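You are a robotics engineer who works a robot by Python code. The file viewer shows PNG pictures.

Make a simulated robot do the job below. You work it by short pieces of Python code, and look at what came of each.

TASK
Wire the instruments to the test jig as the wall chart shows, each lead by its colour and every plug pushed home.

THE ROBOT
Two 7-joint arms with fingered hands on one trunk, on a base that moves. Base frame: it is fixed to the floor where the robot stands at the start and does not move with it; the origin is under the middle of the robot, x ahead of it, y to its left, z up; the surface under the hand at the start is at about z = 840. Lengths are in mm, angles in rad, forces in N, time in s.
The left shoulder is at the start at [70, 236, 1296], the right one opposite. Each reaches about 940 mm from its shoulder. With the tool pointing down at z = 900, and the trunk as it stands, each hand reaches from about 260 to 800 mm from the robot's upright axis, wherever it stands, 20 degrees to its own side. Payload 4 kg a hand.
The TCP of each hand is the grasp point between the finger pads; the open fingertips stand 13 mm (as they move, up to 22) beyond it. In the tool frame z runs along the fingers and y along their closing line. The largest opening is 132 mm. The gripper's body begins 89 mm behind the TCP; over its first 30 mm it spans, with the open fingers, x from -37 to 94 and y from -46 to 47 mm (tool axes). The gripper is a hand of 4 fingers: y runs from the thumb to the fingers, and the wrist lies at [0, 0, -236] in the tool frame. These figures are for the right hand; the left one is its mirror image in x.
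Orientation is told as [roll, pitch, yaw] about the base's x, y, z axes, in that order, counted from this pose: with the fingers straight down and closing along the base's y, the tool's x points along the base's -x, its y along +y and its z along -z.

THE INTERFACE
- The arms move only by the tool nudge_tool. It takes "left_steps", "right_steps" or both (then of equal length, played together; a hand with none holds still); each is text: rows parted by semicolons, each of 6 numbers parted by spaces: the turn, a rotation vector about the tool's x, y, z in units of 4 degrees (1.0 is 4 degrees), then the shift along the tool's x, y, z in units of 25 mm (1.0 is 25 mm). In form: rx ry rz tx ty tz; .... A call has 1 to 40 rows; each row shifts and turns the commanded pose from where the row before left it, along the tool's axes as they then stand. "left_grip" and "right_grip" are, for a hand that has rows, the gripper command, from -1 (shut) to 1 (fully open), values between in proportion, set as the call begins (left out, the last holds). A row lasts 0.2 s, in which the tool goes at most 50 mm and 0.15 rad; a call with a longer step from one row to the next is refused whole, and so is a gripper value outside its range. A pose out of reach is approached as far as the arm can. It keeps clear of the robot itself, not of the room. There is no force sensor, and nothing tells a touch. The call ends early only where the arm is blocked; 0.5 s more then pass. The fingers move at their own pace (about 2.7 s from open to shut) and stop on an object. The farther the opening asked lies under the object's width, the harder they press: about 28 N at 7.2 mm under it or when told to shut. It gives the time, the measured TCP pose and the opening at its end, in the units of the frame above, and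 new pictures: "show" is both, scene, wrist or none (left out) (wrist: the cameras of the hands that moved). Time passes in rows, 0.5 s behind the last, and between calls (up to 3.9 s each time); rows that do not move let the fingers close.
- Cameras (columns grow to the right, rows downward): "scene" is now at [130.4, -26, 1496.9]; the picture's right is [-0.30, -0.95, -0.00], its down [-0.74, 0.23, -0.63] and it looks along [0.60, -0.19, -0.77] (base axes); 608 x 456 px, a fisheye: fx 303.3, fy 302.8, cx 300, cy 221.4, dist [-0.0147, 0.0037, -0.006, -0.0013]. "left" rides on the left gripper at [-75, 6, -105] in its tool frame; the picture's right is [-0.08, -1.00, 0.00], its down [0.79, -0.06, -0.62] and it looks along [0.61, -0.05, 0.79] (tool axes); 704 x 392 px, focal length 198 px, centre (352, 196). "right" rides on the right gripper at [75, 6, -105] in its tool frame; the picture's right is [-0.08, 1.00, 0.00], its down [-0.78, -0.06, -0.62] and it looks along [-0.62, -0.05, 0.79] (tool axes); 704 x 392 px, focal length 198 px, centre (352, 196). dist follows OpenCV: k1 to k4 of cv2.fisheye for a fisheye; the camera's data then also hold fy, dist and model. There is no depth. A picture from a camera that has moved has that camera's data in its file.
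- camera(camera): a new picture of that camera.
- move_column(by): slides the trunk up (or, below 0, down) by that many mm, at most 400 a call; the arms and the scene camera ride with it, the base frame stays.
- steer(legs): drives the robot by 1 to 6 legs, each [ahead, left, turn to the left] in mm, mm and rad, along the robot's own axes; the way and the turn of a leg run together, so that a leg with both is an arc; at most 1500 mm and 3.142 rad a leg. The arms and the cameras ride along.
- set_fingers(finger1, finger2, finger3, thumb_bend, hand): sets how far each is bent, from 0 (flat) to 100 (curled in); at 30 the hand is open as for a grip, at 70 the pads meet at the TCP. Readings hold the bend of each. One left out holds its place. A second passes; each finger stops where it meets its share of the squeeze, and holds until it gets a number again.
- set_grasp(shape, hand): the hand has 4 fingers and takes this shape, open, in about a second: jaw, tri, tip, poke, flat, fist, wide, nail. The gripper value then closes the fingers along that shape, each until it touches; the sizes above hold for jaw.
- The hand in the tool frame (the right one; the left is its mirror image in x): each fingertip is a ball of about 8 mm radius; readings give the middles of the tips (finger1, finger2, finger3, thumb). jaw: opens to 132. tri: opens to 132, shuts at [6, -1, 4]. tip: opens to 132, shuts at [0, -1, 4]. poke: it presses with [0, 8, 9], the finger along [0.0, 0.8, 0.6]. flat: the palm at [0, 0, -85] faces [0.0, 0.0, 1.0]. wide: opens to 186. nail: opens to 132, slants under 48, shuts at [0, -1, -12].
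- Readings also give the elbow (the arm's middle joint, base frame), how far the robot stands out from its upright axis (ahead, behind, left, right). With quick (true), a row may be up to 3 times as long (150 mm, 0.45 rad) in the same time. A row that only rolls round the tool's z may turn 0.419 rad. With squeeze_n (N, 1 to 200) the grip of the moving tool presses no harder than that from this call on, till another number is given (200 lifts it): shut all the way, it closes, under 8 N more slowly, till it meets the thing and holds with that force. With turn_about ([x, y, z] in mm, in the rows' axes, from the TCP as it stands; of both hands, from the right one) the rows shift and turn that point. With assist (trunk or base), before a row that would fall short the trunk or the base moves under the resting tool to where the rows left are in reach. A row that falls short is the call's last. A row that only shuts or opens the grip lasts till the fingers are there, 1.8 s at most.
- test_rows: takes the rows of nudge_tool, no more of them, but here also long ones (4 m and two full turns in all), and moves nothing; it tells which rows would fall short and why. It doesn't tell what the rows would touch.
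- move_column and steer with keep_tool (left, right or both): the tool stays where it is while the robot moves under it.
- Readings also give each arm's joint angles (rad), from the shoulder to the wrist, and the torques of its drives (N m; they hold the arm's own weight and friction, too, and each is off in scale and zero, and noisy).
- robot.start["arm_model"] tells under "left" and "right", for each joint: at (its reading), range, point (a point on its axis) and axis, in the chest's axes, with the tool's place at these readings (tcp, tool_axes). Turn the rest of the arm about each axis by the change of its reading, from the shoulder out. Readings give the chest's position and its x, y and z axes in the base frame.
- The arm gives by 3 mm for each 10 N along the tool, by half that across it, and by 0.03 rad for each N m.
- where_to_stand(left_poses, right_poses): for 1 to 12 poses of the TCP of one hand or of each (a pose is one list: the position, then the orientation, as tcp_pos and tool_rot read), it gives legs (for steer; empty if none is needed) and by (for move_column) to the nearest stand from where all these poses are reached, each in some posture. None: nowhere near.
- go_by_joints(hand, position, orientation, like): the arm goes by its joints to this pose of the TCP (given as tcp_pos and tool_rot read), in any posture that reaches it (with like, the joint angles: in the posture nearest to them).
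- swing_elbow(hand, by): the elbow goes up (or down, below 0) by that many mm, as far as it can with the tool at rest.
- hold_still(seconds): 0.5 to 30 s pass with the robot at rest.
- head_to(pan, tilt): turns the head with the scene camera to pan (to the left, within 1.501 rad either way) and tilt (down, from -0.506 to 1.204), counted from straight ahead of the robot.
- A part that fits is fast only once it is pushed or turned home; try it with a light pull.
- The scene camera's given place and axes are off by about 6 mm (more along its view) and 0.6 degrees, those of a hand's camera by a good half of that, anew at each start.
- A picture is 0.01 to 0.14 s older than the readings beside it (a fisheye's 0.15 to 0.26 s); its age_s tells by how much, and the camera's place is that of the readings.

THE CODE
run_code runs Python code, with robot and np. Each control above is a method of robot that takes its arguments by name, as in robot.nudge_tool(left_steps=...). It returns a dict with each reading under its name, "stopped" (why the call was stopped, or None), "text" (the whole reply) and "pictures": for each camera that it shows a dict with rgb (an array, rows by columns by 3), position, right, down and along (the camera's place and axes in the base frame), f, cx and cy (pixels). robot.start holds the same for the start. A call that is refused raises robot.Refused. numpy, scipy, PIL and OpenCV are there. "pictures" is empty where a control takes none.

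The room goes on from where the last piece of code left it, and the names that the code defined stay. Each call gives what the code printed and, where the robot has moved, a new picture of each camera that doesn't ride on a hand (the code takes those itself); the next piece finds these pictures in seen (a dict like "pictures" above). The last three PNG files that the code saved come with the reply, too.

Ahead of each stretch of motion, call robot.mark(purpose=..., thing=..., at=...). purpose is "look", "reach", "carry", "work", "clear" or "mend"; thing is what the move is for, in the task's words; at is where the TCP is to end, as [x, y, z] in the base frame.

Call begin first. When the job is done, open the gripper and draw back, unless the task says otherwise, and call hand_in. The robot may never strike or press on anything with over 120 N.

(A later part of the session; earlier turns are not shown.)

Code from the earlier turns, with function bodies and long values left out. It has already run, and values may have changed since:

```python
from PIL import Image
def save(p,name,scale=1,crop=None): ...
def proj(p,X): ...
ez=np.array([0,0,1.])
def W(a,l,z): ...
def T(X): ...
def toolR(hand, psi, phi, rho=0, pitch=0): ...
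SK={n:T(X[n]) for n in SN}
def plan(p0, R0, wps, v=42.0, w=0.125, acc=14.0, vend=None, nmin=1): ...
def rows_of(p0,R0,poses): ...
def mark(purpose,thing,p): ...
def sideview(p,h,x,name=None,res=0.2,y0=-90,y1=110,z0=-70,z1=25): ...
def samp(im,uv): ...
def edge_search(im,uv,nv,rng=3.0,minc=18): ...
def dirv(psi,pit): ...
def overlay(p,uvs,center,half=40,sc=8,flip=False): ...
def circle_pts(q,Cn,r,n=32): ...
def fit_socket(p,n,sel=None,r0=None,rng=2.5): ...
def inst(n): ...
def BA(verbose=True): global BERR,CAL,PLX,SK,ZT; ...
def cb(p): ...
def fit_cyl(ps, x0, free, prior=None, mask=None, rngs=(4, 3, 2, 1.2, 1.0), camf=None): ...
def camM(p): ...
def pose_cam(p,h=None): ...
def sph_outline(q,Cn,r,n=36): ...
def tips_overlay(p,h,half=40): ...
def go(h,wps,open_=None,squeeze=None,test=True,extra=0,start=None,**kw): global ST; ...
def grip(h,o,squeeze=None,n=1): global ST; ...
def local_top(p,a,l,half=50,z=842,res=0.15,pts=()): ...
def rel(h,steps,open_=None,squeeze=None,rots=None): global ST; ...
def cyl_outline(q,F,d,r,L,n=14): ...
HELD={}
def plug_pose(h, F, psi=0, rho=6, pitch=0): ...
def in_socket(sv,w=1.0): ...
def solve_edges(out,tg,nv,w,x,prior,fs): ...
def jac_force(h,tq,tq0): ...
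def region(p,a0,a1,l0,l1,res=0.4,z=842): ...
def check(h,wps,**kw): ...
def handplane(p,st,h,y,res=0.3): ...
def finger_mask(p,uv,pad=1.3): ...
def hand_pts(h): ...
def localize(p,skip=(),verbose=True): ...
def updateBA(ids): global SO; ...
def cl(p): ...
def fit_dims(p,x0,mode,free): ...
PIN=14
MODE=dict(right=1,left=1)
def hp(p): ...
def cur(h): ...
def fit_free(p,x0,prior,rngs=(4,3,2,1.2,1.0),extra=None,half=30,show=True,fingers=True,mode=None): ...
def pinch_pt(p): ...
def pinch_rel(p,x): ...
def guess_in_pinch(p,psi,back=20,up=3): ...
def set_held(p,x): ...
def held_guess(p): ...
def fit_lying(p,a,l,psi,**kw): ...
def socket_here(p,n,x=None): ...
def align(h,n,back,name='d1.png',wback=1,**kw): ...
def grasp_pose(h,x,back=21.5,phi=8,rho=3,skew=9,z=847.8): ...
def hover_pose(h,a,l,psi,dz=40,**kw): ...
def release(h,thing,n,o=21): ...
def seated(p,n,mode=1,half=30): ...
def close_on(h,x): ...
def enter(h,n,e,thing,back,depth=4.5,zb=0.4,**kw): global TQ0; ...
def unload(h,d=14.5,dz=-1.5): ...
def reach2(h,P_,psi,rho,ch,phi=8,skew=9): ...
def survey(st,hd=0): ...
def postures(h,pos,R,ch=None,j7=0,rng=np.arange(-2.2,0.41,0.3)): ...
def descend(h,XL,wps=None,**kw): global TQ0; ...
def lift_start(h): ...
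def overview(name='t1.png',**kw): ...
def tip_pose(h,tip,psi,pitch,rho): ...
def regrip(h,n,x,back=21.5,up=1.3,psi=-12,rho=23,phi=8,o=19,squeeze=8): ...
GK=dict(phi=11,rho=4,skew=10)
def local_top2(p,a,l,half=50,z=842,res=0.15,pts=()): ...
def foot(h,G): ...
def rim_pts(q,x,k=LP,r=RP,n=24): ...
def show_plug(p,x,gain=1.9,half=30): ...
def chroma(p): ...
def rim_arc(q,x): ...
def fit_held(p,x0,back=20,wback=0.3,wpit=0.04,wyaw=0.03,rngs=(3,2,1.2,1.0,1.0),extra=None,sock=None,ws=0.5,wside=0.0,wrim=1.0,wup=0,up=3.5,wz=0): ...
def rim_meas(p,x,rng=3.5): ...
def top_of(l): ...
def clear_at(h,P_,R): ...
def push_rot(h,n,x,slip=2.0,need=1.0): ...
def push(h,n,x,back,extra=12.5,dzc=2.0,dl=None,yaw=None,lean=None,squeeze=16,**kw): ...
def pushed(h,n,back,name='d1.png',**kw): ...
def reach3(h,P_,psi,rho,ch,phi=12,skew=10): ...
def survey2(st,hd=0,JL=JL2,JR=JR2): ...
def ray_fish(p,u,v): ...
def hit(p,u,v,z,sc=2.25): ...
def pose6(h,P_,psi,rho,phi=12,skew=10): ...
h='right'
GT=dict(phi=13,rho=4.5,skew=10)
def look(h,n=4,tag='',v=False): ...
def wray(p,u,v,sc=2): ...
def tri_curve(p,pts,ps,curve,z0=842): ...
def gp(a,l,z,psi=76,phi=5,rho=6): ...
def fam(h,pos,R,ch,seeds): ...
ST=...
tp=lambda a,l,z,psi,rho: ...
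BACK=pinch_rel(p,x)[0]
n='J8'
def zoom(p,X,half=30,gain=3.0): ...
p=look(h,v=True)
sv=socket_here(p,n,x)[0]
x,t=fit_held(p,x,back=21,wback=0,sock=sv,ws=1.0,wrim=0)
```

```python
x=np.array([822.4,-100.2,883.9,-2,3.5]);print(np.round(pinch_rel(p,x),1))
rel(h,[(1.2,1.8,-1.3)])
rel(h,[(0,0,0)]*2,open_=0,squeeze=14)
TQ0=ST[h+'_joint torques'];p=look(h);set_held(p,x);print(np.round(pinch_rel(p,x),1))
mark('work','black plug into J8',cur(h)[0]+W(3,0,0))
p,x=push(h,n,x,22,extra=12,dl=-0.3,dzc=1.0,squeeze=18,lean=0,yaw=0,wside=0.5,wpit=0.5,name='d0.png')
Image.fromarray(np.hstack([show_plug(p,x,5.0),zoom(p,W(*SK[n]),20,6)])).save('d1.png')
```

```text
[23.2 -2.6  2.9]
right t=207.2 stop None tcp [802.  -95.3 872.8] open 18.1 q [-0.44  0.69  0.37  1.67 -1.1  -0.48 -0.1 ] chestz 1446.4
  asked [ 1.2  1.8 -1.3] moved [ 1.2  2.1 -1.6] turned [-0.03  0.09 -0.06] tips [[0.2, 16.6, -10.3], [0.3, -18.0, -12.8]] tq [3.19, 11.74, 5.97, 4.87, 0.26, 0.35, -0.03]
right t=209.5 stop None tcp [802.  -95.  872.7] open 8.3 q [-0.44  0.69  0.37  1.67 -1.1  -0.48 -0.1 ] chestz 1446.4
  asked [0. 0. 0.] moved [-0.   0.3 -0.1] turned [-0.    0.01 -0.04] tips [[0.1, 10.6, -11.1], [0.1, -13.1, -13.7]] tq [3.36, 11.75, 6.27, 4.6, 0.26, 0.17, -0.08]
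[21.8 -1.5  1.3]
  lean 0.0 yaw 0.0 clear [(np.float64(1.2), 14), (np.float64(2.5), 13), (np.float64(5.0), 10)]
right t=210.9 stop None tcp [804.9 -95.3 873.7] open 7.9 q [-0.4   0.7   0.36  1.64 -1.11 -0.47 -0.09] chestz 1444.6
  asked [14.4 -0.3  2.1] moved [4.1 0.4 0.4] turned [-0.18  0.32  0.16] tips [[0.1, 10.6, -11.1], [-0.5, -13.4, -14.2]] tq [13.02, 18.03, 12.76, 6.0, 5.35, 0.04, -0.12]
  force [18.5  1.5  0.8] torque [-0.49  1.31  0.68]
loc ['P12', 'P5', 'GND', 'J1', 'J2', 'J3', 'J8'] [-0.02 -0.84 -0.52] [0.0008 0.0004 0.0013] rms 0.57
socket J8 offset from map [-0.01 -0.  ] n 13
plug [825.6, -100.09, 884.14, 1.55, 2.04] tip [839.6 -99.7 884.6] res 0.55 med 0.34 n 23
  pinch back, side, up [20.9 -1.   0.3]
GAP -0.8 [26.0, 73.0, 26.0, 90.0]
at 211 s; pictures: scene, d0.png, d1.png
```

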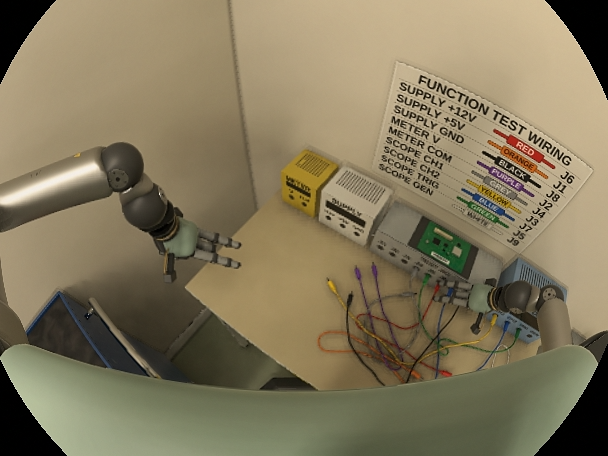

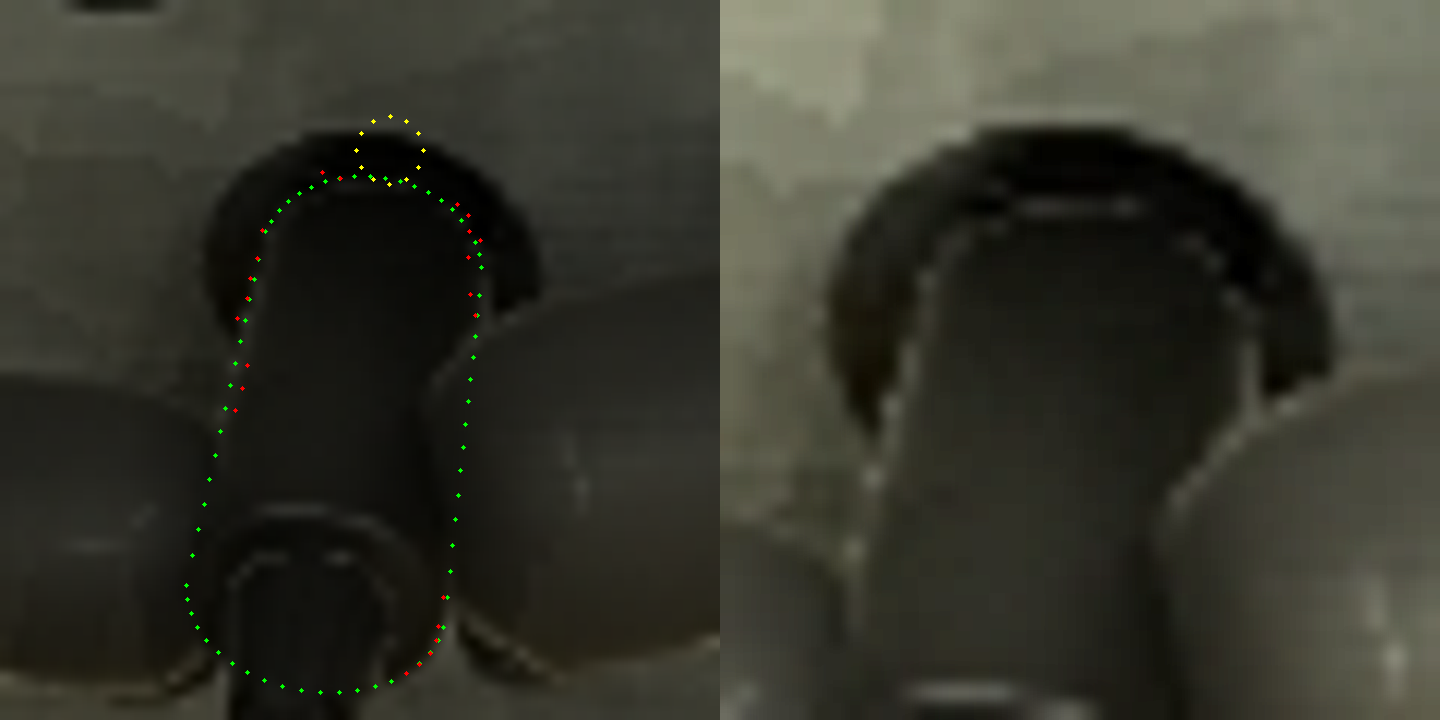

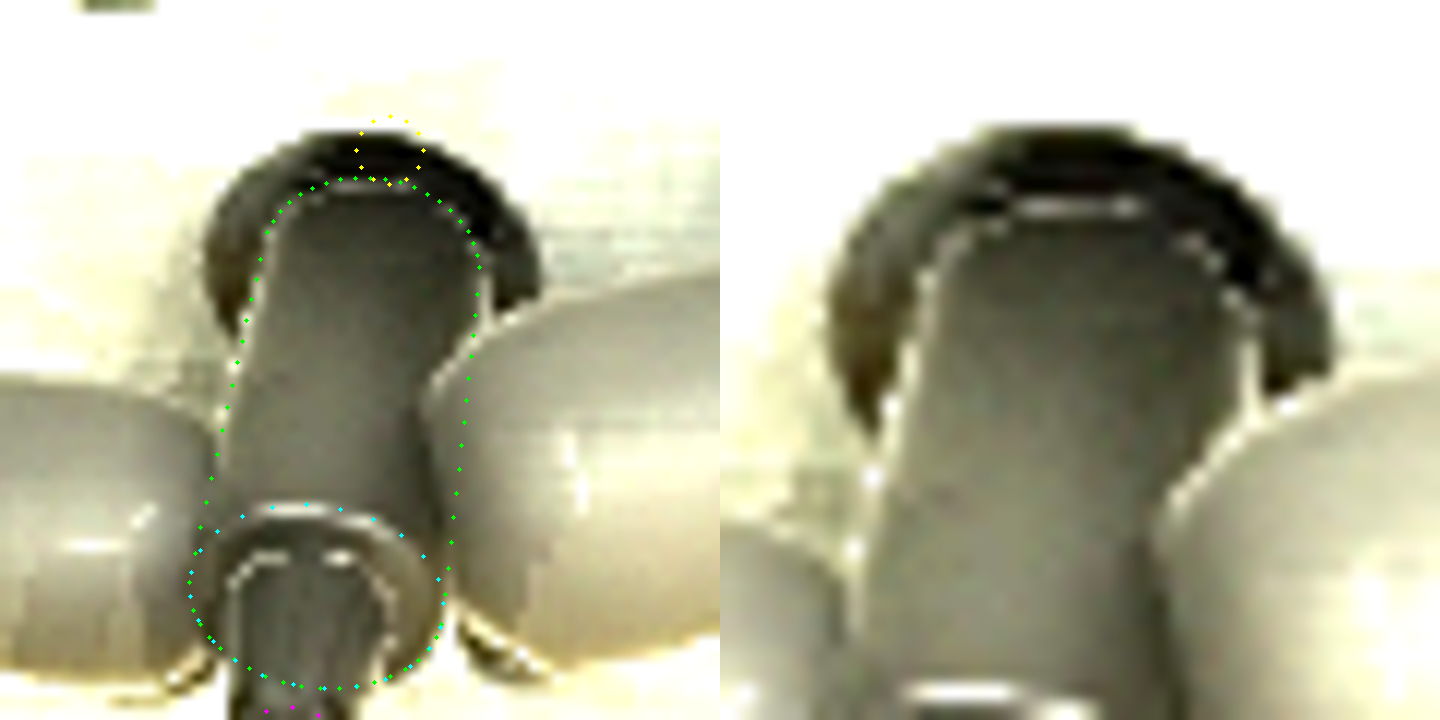

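```python
unload(h,d=13.5,dz=-1.5)
p,x=pushed(h,n,22,wside=0.5,wpit=0.5,name='d0.png')
if SK[n][0]-x[0]<0.6:
    release(h,'black plug in J8',n,o=21)
Image.fromarray(np.hstack([show_plug(p,x,5.0),zoom(p,W(*SK[n]),20,6)])).save('d1.png')
P_,R=cur(h);H=hover_pose(h,476,-317,184,dz=40,**GK)
def chain(w,**kw):
    c0=cur(h);rw=rows_of(*c0,plan(*c0,w,**dict(dict(v=45),**kw)));r=robot.test_rows(**{h+'_steps':';'.join(rw)});print(len(rw),r['text'].split('\n')[0])
wps=[(P_+W(-14,-4,26),R),(W(700,-190,950),toolR(h,55,11,10)),(W(570,-300,945),toolR(h,135,11,5)),H]
chain(wps+[(H[0]-40*ez,H[1])])
postures(h,*H,j7=-1.5);H3=hover_pose(h,480,-370,183,dz=40,**GT);print();postures(h,*H3,j7=-1.5)
```

```text
right t=212.1 stop None tcp [804.5 -95.9 874.2] open 7.5 q [-0.44  0.69  0.37  1.67 -1.1  -0.47 -0.09] chestz 1446.5
  asked [-13.5   0.   -1.5] moved [-2.6 -0.5 -0. ] turned [ 0.04 -0.45 -0.22] tips [[0.1, 10.6, -11.1], [-0.3, -13.7, -13.4]] tq [3.52, 12.14, 5.97, 4.71, -0.2, 0.41, -0.06]
  force [-0.9 -0.1  1.3]
loc ['J1', 'J2', 'J3', 'J8'] [1.14 0.32 0.42] [ 0.002  -0.0006 -0.0001] rms 0.21
socket J8 offset from map [-0.   -0.13] n 17
plug [826.8, -100.14, 883.98, 2.49, 1.96] tip [840.8 -99.5 884.5] res 0.58 med 0.45 n 24
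  pinch back, side, up [23.6 -0.5  0.5]
GAP -2.0 [26.0, 73.0, 26.0, 90.0]
right t=213.8 stop None tcp [801.6 -96.1 873.8] open 21.1 q [-0.44  0.69  0.37  1.67 -1.1  -0.47 -0.09] chestz 1446.1
  asked [0. 0. 0.] moved [-1.1  0.2  0.6] turned [-0.08  0.06 -0.11] tips [[-0.1, 18.9, -11.4], [0.8, -20.8, -12.3]] tq [3.73, 11.14, 5.98, 4.69, 0.3, 0.35, -0.04]
30 every row is in reach
[ 0.61  1.66 -2.2   2.1  -0.2  -0.45 -2.72] marg 0.28 elbow [ 610. -386. 1442.]
[ 0.28  1.65 -1.9   2.1  -0.17 -0.45 -2.7 ] marg 0.30 elbow [ 618. -381. 1442.]
[-0.04  1.65 -1.6   2.1  -0.15 -0.44 -2.69] marg 0.31 elbow [ 625. -376. 1441.]
[-0.36  1.65 -1.3   2.1  -0.13 -0.44 -2.68] marg 0.32 elbow [ 631. -372. 1441.]
[-0.68  1.66 -1.    2.1  -0.1  -0.44 -2.66] marg 0.34 elbow [ 639. -366. 1440.]
[-1.02  1.69 -0.7   2.1  -0.06 -0.44 -2.64] marg 0.14 elbow [ 650. -356. 1438.]
[-1.43  1.81 -0.4   2.1   0.07 -0.44 -2.56] marg -0.27 elbow [ 681. -325. 1429.]

[ 0.57  1.7  -2.2   1.99 -0.19 -0.3  -2.76] marg 0.25 elbow [ 603. -390. 1455.]
[ 0.23  1.68 -1.9   1.99 -0.15 -0.3  -2.73] marg 0.27 elbow [ 616. -382. 1453.]
[-0.1   1.68 -1.6   1.99 -0.11 -0.3  -2.71] marg 0.30 elbow [ 625. -376. 1452.]
[-0.43  1.68 -1.3   1.99 -0.08 -0.3  -2.68] marg 0.32 elbow [ 634. -369. 1450.]
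[-0.77  1.7  -1.    1.99 -0.03 -0.3  -2.66] marg 0.34 elbow [ 645. -361. 1448.]
[-1.14  1.75 -0.7   1.99  0.04 -0.3  -2.61] marg 0.02 elbow [ 662. -345. 1442.]
[-1.69  2.03 -0.43  1.99  0.36 -0.32 -2.42] marg -0.54 elbow [ 719. -269. 1401.]
at 214 s; pictures: scene, d0.png, d1.png
```

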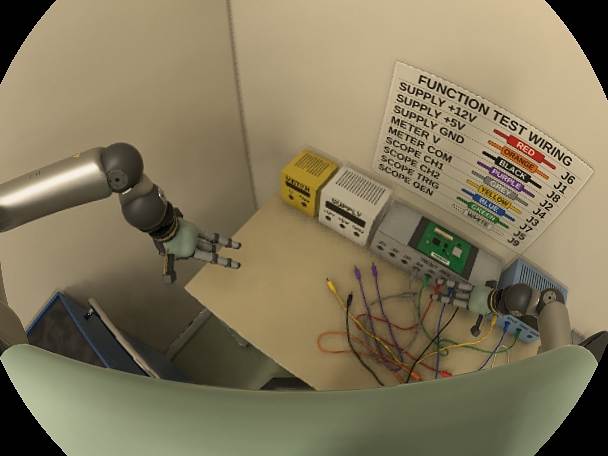

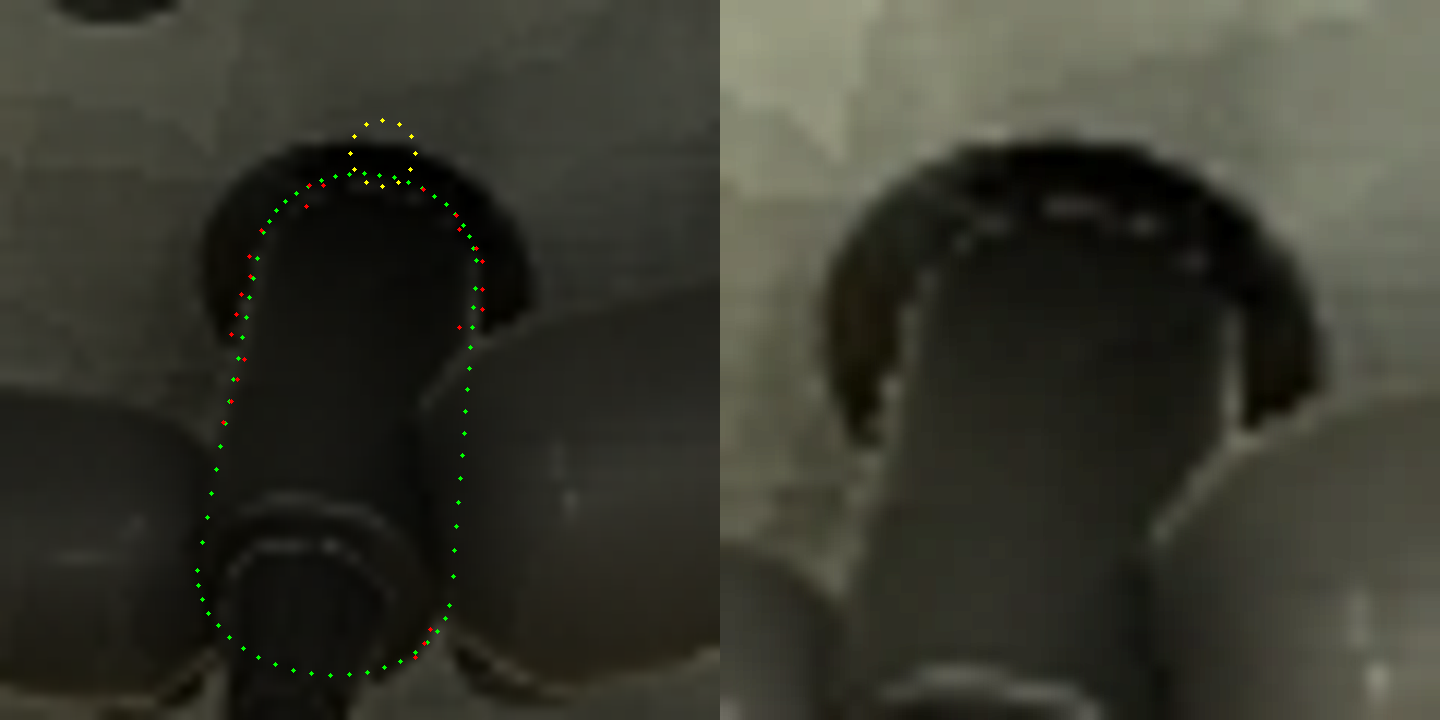

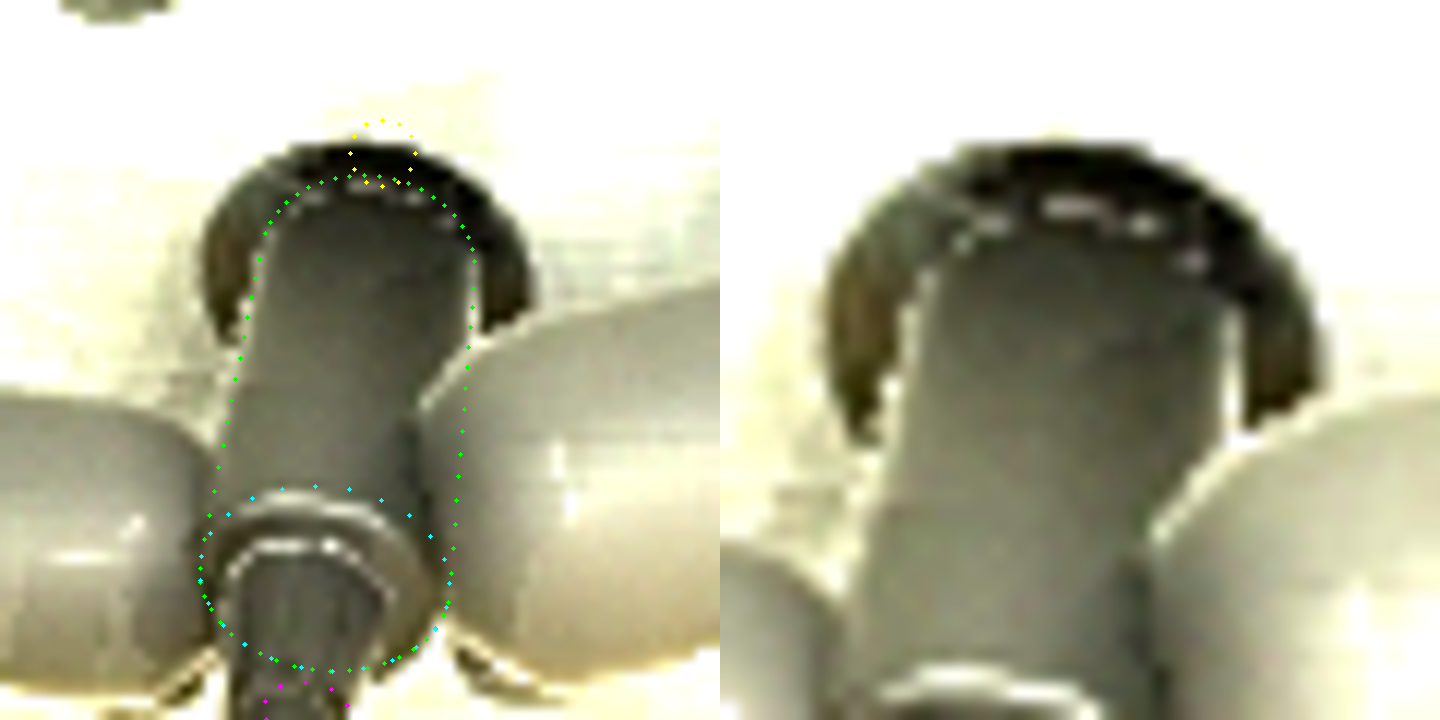

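```python
GW=dict(phi=14,rho=5,skew=10)
H=hover_pose(h,476,-317,184,dz=40,**GW)
wps=[(P_+W(-14,-4,26),R),(W(700,-190,950),toolR(h,55,12,10)),(W(570,-300,945),toolR(h,135,13,5)),H];check(h,wps)
mark('reach','white plug',H[0]-40*ez)
go(h,wps,v=47,w=0.14,acc=14)
MODE[h]=0
p=look(h,v=True);XL,t=fit_lying(p,476,-317,184)
save(p,'r1.png',2);Image.fromarray(np.hstack([t,show_plug(p,XL,1.2)])).save('d1.png')
```

```text
clearance panel 7.7 (0, 14) of 29 bench 33.5
right t=221.6 stop None tcp [ 480.6 -317.1  876.3] open 21.1 q [-0.63  1.66 -0.99  2.1  -0.22 -0.44 -2.61] chestz 1444.0
  rows 26 err [-1.   2.6 -0.1] [-0.     -0.0044 -0.0009] tips [[-0.2, 18.0, -11.3], [0.8, -20.8, -12.3]]
loc none
plug [458.36, -315.54, 846.2, 179.75, 0.0] tip [ 444.4 -315.5  846.2] res 0.41 med 0.16 n 54
at 222 s; pictures: scene, r1.png, d1.png
```

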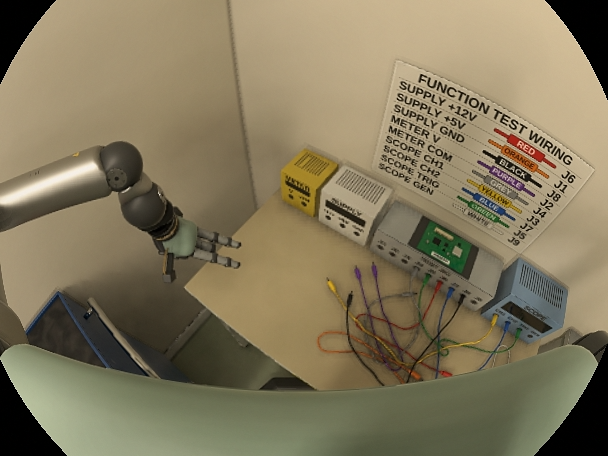

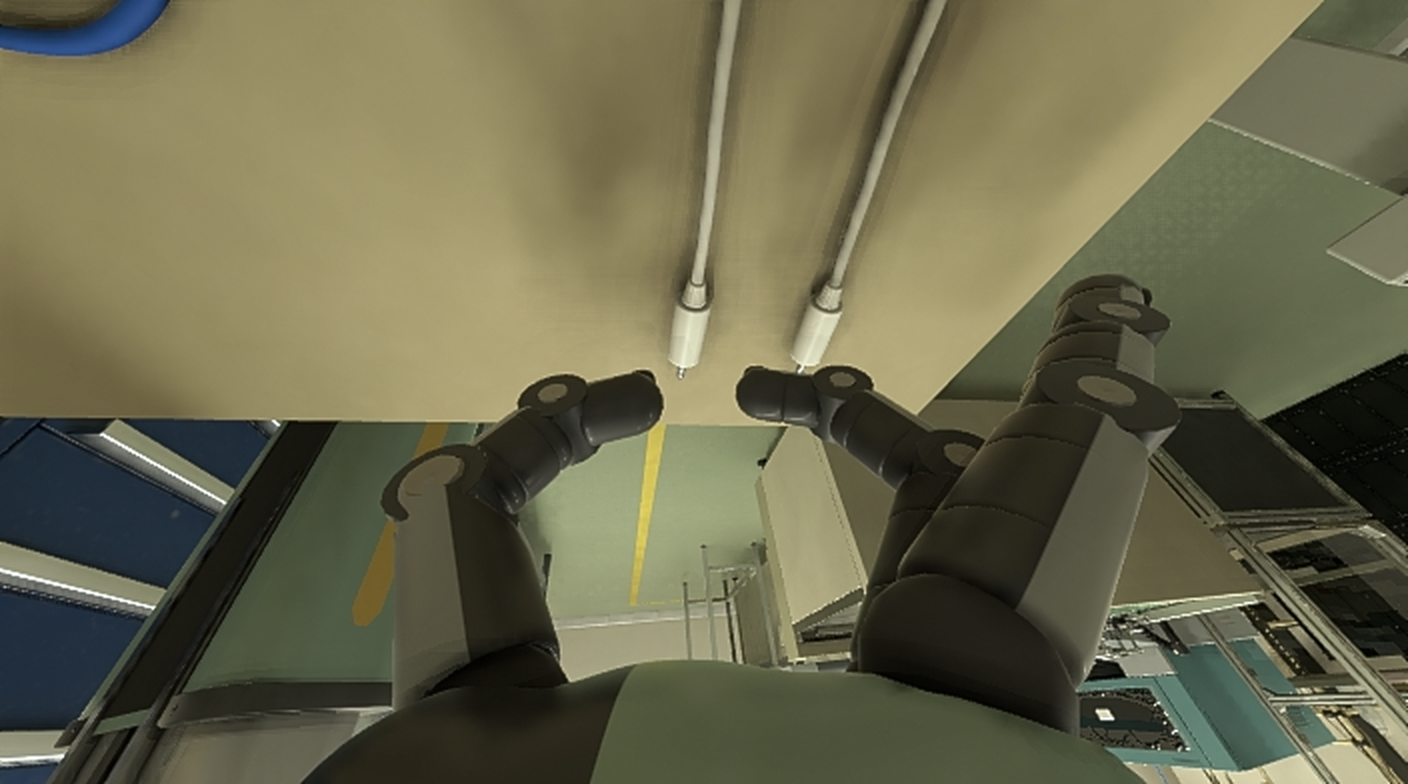

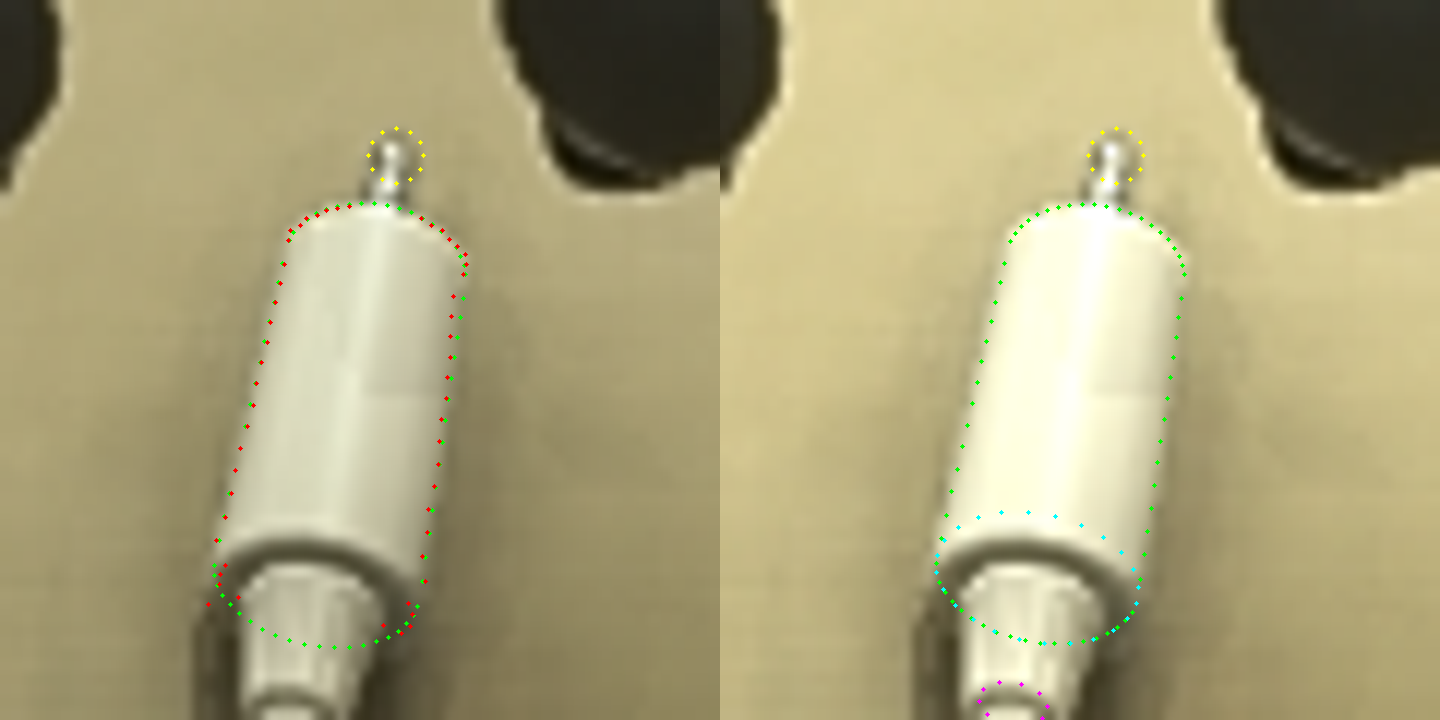

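```python
p,x,t=descend(h,XL,back=22.3,**GW)
pr=pinch_rel(p,x)
if abs(pr[1])<3.3 and 19.5<pr[0]<24 and pr[2]<5:
    p,x,t,BACK=close_on(h,x)
    x,t=fit_held(p,x,back=21,wback=0,wside=1,wz=3,wrim=0,wpit=0.3);set_held(p,x);BACK=pinch_rel(p,x)[0]
Image.fromarray(np.hstack([t,show_plug(p,x,1.2)])).save('d1.png')
```

```text
clearance panel 229.6 (1, 8) of 3 bench -3.6
right t=222.9 stop None tcp [ 476.9 -317.5  838.7] open 22.2 q [-0.61  1.53 -0.96  1.98 -0.27 -0.39 -2.59] chestz 1444.7
  rows 5 err [-2.1  0.8  1. ] [0.005  0.0036 0.0063] tips [[-0.2, 18.0, -11.3], [0.3, -19.7, -14.0]]
  force [-0.1 -3.2 -7.9]
loc none
plug [460.17, -315.72, 846.2, 179.8, 0.0] tip [ 446.2 -315.7  846.2] res 0.38 med 0.21 n 53
  pinch [18.7 -0.1  3.2]
at 223 s; pictures: scene, d1.png
```

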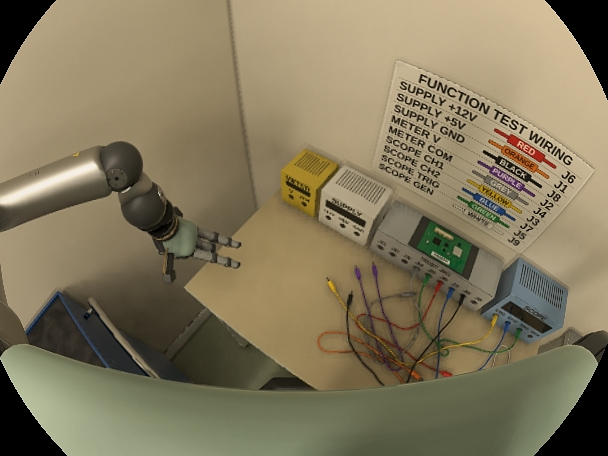

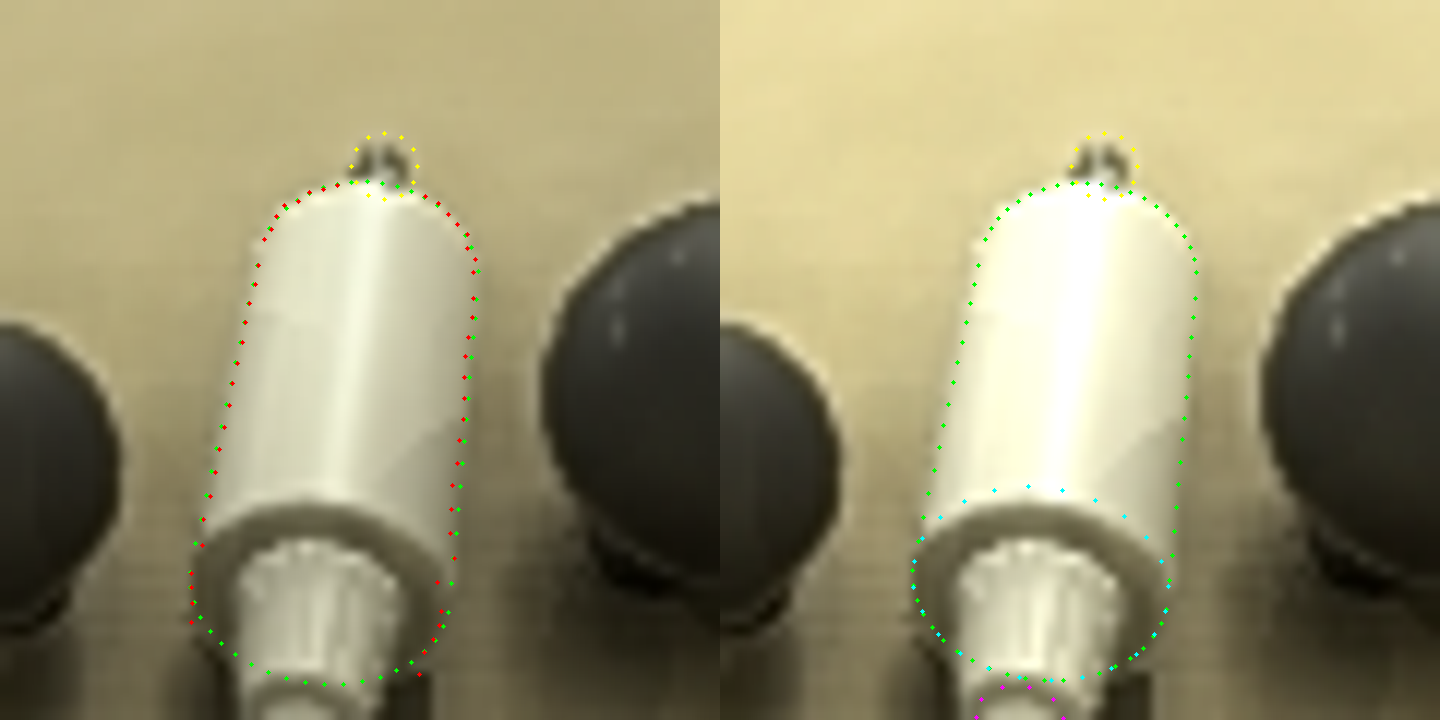

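```python
rel(h,[(2.0,0,2.0),(1.6,0,-1.4)])
p,x,t,BACK=close_on(h,x)
x,t=fit_held(p,x,back=21,wback=0,wside=1,wz=3,wrim=0,wpit=0.3);set_held(p,x);BACK=pinch_rel(p,x)[0]
Image.fromarray(np.hstack([t,show_plug(p,x,1.2)])).save('d1.png')
```

```text
right t=223.7 stop None tcp [ 479.1 -318.9  839. ] open 21.1 q [-0.61  1.54 -0.96  1.98 -0.28 -0.39 -2.59] chestz 1443.1
  asked [ 3.6 -0.   0.6] moved [ 1.9 -0.3  1.1] turned [-0.04  0.18  0.11] tips [[-0.2, 18.0, -11.3], [0.3, -20.0, -12.9]] tq [2.04, 12.67, 1.54, -0.8, 0.45, -1.11, 0.05]
right t=225.8 stop None tcp [ 481.5 -319.1  838.3] open 9.5 q [-0.61  1.54 -0.96  1.98 -0.29 -0.4  -2.58] chestz 1443.7
  asked [0. 0. 0.] moved [ 2.8 -0.2 -1.2] turned [-0.54 -0.32 -0.2 ] tips [[-0.4, 10.0, -11.0], [0.1, -15.6, -12.3]] tq [1.03, 10.71, 0.4, 1.09, -0.17, -0.19, -0.08]
plug [461.16, -315.04, 846.2, 176.92, 2.84] tip [ 447.2 -314.3  846.9] res 0.46 med 0.28 n 32
  pinch [21.6 -1.9  3.2] [[-0.4, 10.0, -11.0], [0.1, -15.6, -12.3]] [12.0, 74.0, 17.0, 90.0]
plug [460.99, -315.32, 846.2, 182.8, 3.1] tip [ 447. -316.  847.] res 0.30 med 0.15 n 33
  pinch back, side, up [21.8  0.1  3.1]
at 226 s; pictures: scene, d1.png
```

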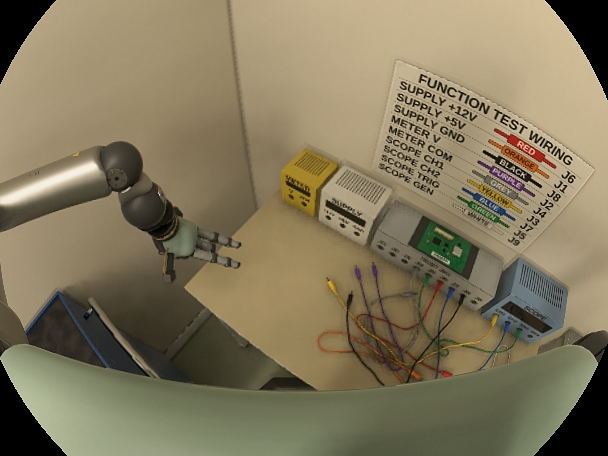

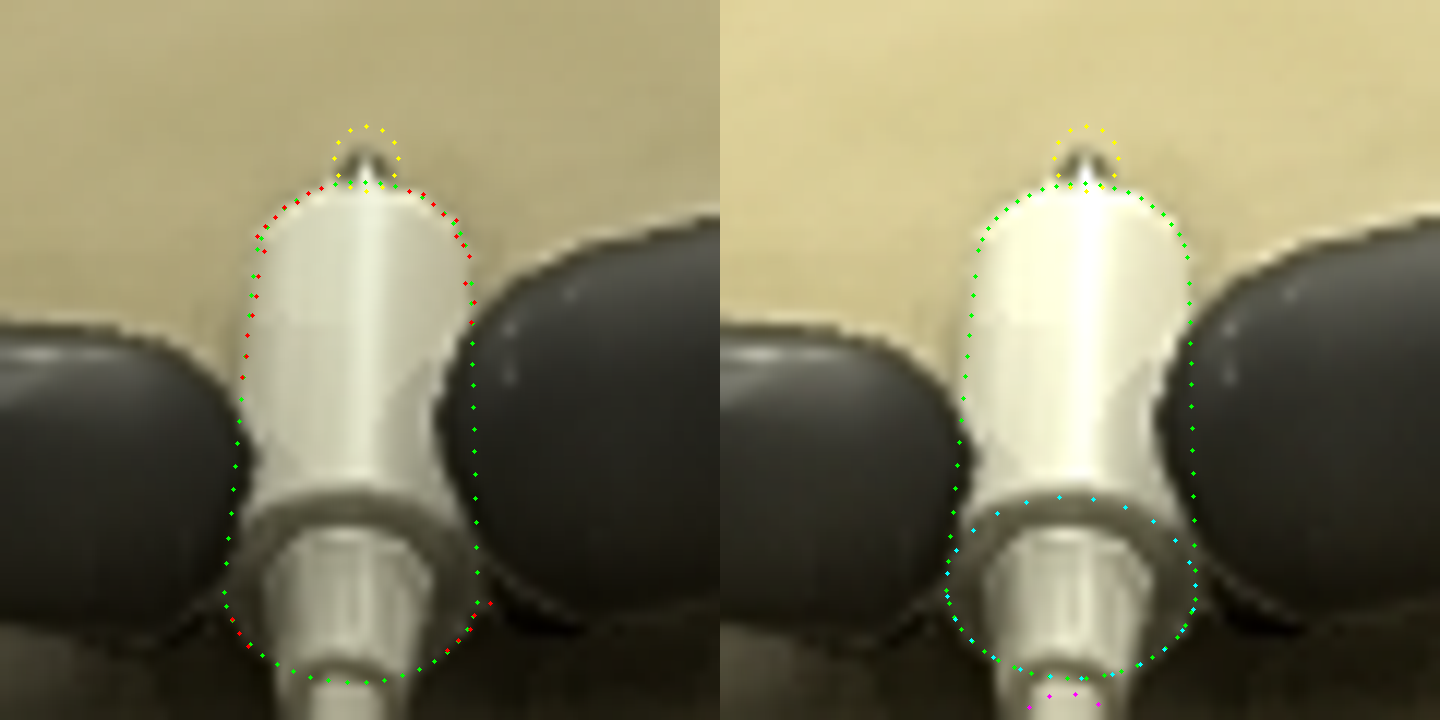

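```python
x[4]=0.3;set_held(p,x)
n='J9';s=SK[n];P_,R=cur(h)
PRE=plug_pose(h,(s[0]-23,s[1],s[2]),psi=3,rho=19)
wps=[(P_+W(0,0,22),R),plug_pose(h,(472,-275,900),psi=140,rho=8),plug_pose(h,(535,-205,922),psi=75,rho=10),plug_pose(h,(660,-165,928),psi=25,rho=14),plug_pose(h,(760,-143,912),psi=6,rho=18),plug_pose(h,(790,-141,889),psi=3,rho=19),PRE]
check(h,wps);print([(round(a,1),i) for a,i in clear_at(h,PRE[0]+W(25,0,0),PRE[1])[:4]])
mark('carry','white plug to J9',PRE[0])
go(h,wps,v=40,w=0.14,acc=10,start=lift_start(h),squeeze=6)
p,x,sv,e=align(h,n,BACK,wrim=0,wback=1,wside=1,wup=0.3,up=3.0,wpit=0.15,name='d0.png')
Image.fromarray(np.hstack([show_plug(p,x,1.6),zoom(p,W(*sv)-W(8,0,0),20,2)])).save('d1.png');save(p,'r1.png',2)
```

```text
clearance panel 8.5 (28, 17) of 29 bench 8.3
[(np.float64(-0.1), 10), (np.float64(3.0), 2), (np.float64(4.2), 13), (np.float64(4.9), 14)]
right t=231.9 stop None tcp [ 783.6 -141.1  879.7] open 7.1 q [-0.23  1.55 -0.86  1.8  -0.09 -0.07  0.53] chestz 1446.0
  rows 28 err [ 0.6 -4.   2.4] [0.0087 0.0039 0.0016] tips [[0.3, 10.9, -10.8], [-0.1, -15.2, -13.8]]
loc ['P12', 'P5', 'GND', 'J1', 'J2', 'J9'] [ 1.13 -1.09 -0.17] [ 0.0008 -0.0001  0.0003] rms 0.31
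plug [802.9, -144.88, 885.46, 4.52, 1.46] tip [ 816.9 -143.8  885.8] res 0.23 med 0.13 n 34
  pinch back, side, up [21.5  0.1  4.3]
socket J9 offset from map [ 0.   -0.03] n 23
tip - socket [-7.99 -2.37  1.81] [15.0, 73.0, 15.0, 89.0]
at 232 s; pictures: scene, d0.png, d1.png, r1.png
```

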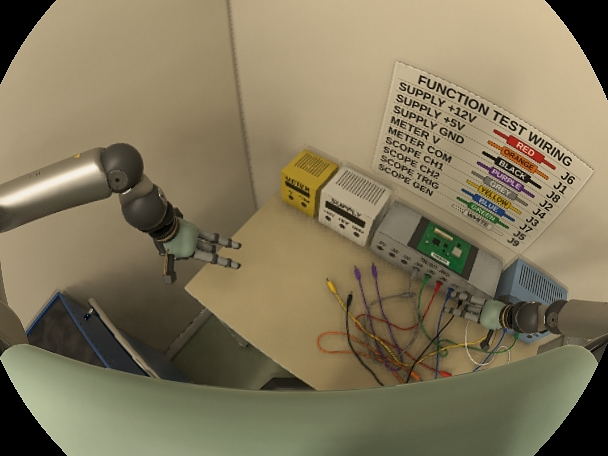

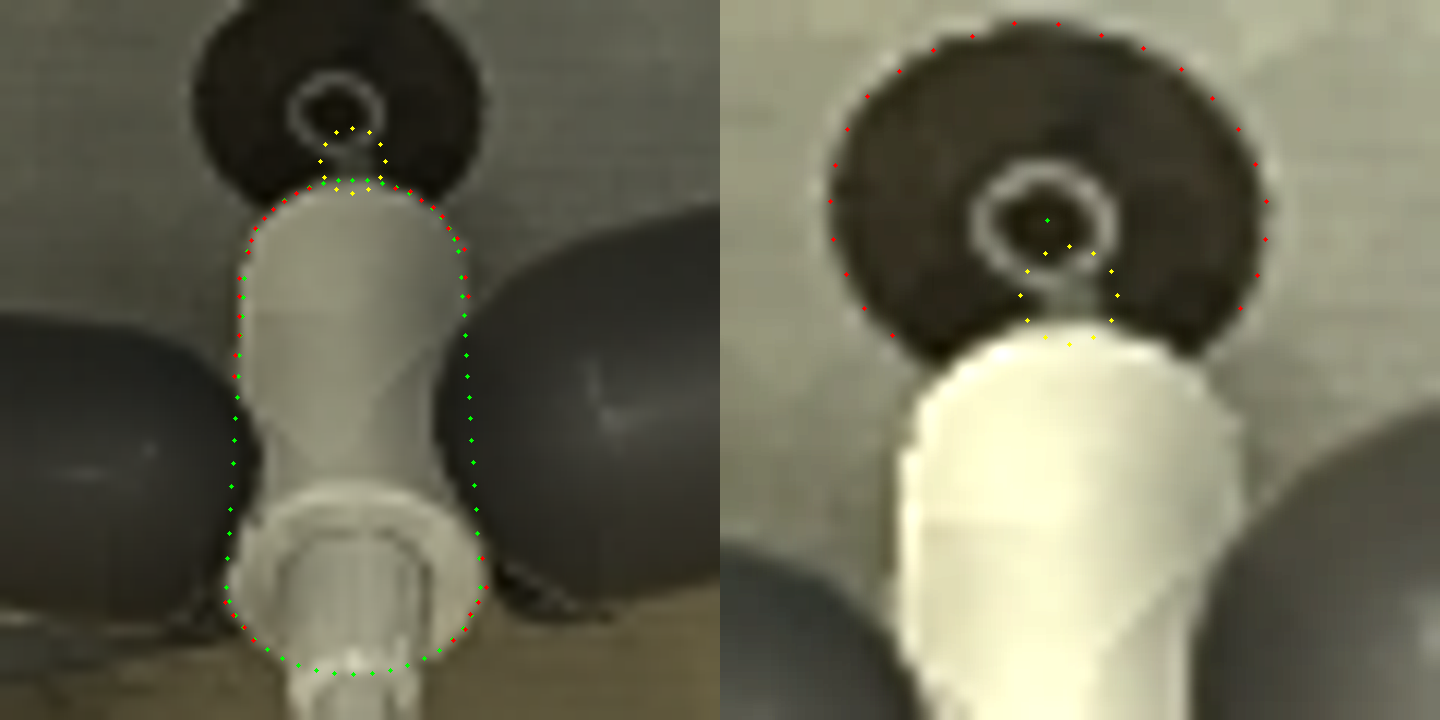

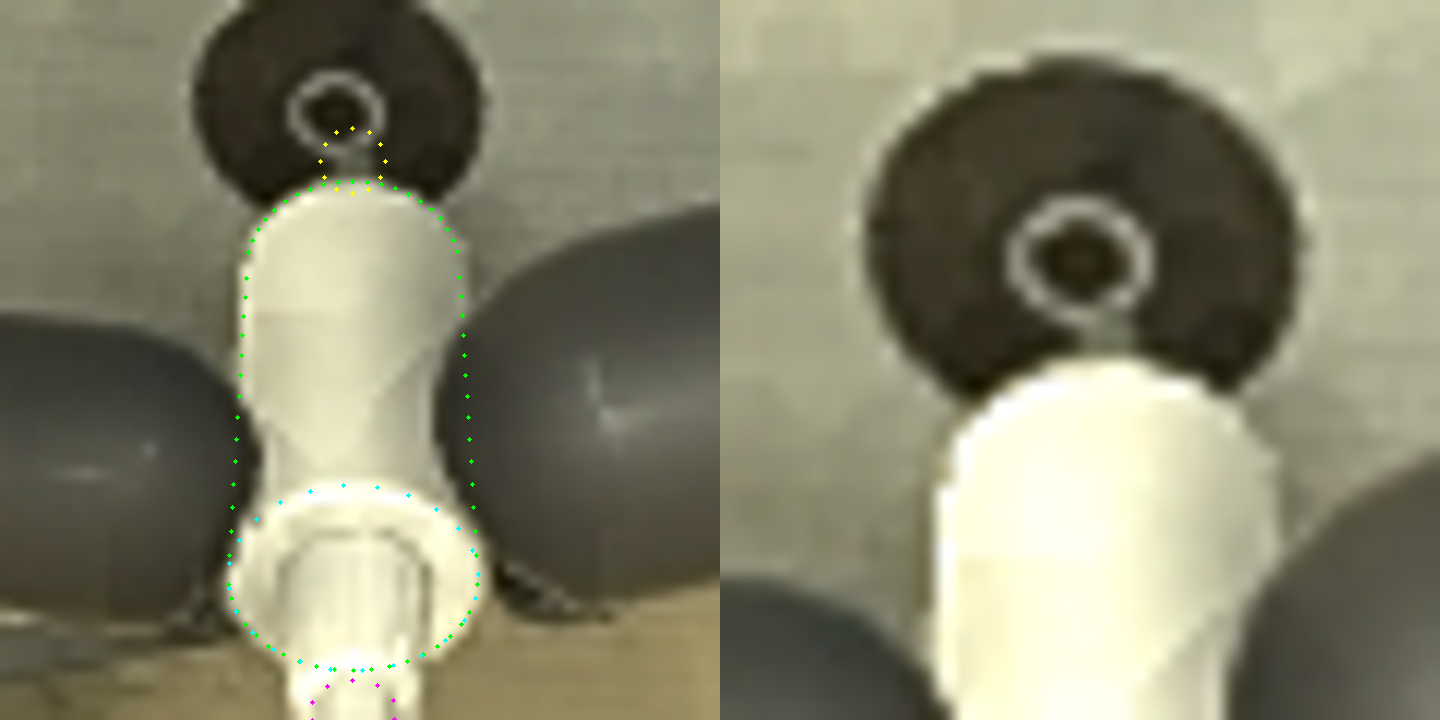

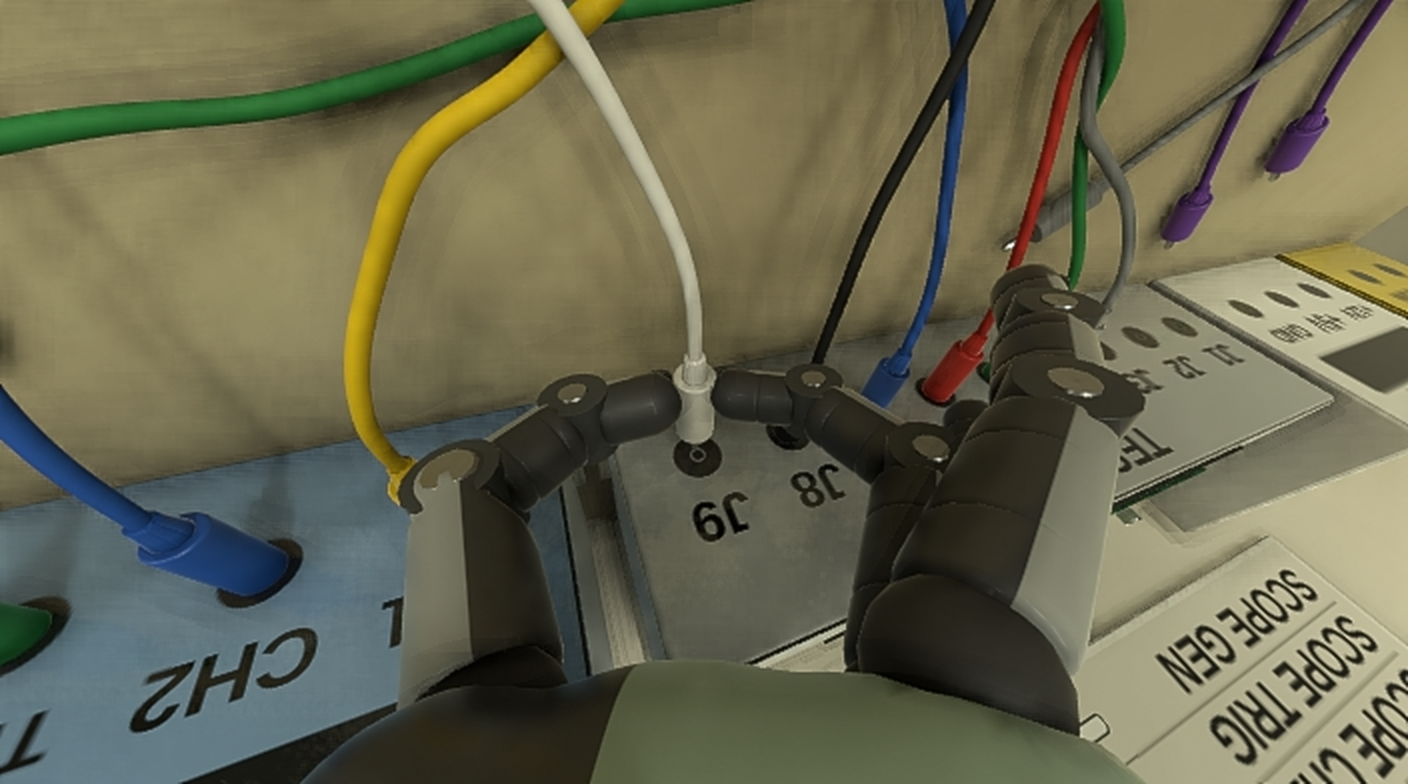

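```python
def enter(h,n,e,thing,back,depth=4.5,zb=0.4,lean=0,yaw=0,**kw):
    global TQ0
    TQ0=ST[h+'_joint torques'];P_,R=cur(h);tip=T(R@(HELD[h][0]+PIN*HELD[h][1]))
    rv=np.array([0,-lean,yaw]);sh=np.cross(np.radians(rv),tip);e=np.array(e)+sh
    da=-e[0]+depth;dl=-e[1];dz=-e[2]+zb
    mark('work',thing,P_+W(-e[0]+14,dl,dz))
    first=max(0,min(3,-e[0]-4));rest=da-first;k=int(np.ceil(rest/3.2))
    rel(h,[(first,dl,dz)]+[(rest/k,0,0)]*k,rots=[rv]+[(0,0,0)]*k)
    print('  force',jac_force(h,ST[h+'_joint torques'],TQ0)[0])
    return align(h,n,back,**kw)
KW=dict(wrim=0,wback=1,wside=1,wup=0.3,up=3.3,wpit=0.15)
p,x,sv,e=enter(h,n,np.array([-8.2,-2.3,1.7]),'white plug into J9',BACK,lean=2,name='d0.png',**KW)
if e[0]>2.2 and np.hypot(e[1],e[2])<1.8 and pinch_rel(p,x)[0]>BACK-1.5:
    p,x=push(h,n,x,BACK,extra=11.5,dzc=1.0,lean=0,yaw=0,squeeze=18,wside=0.5)
```

```text
right t=233.4 stop None tcp [ 797.9 -139.2  876. ] open 4.7 q [-0.22  1.52 -0.84  1.77 -0.09 -0.08  0.51] chestz 1446.0
  asked [13.   2.3 -2.5] moved [13.8  3.1 -4.7] turned [-0.03 -1.92 -0.41] tips [[-0.4, 7.3, -11.7], [0.3, -13.4, -12.1]] tq [4.88, 16.4, 4.59, 0.83, 0.82, 0.09, 0.0]
  force [-0.   0.1  0.5]
loc ['P12', 'P5', 'GND', 'J1', 'J2', 'J3', 'J9'] [ 0.82 -0.69  0.99] [ 0.0013 -0.0008  0.0008] rms 0.63
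plug [817.78, -143.44, 883.09, 4.02, 3.92] tip [ 831.7 -142.5  884.1] res 0.86 med 0.16 n 12
  pinch back, side, up [21.9 -0.   3.2]
socket J9 offset from map [ 0.   -0.01] n 21
tip - socket [ 6.87 -1.05  0.03] [11.0, 75.0, 12.0, 90.0]
  lean 0.0 yaw 0.0 clear [(np.float64(2.7), 10), (np.float64(4.6), 13), (np.float64(4.8), 2)]
right t=235.1 stop None tcp [ 812.8 -138.   879. ] open 0.0 q [-0.19  1.51 -0.82  1.73 -0.14 -0.05  0.5 ] chestz 1446.4
  asked [18.6  1.1  2.2] moved [14.8  0.3  1.4] turned [-0.   -0.07  0.38] tips [[0.3, 3.7, -11.0], [-0.4, -8.0, -13.4]] tq [6.94, 17.69, 6.62, -1.61, 1.7, -0.55, 0.12]
  force [ 5.8  0.1 -2. ] torque [0.11 0.74 0.13]
loc ['P12', 'P5', 'GND', 'J1', 'J2', 'J3'] [ 0.38 -0.2   0.48] [ 0.002  -0.0003  0.0004] rms 0.98
socket J9 offset from map [ 0.11 -0.48] n 3
plug [822.79, -141.53, 883.31, 5.71, 6.22] tip [ 836.6 -140.1  884.8] res 1.76 med 0.06 n 3
  pinch back, side, up [11.7 -0.5  5.7]
GAP 2.1 [19.0, 77.0, 14.0, 89.0]
at 235 s; pictures: scene, d0.png, d1.png
```

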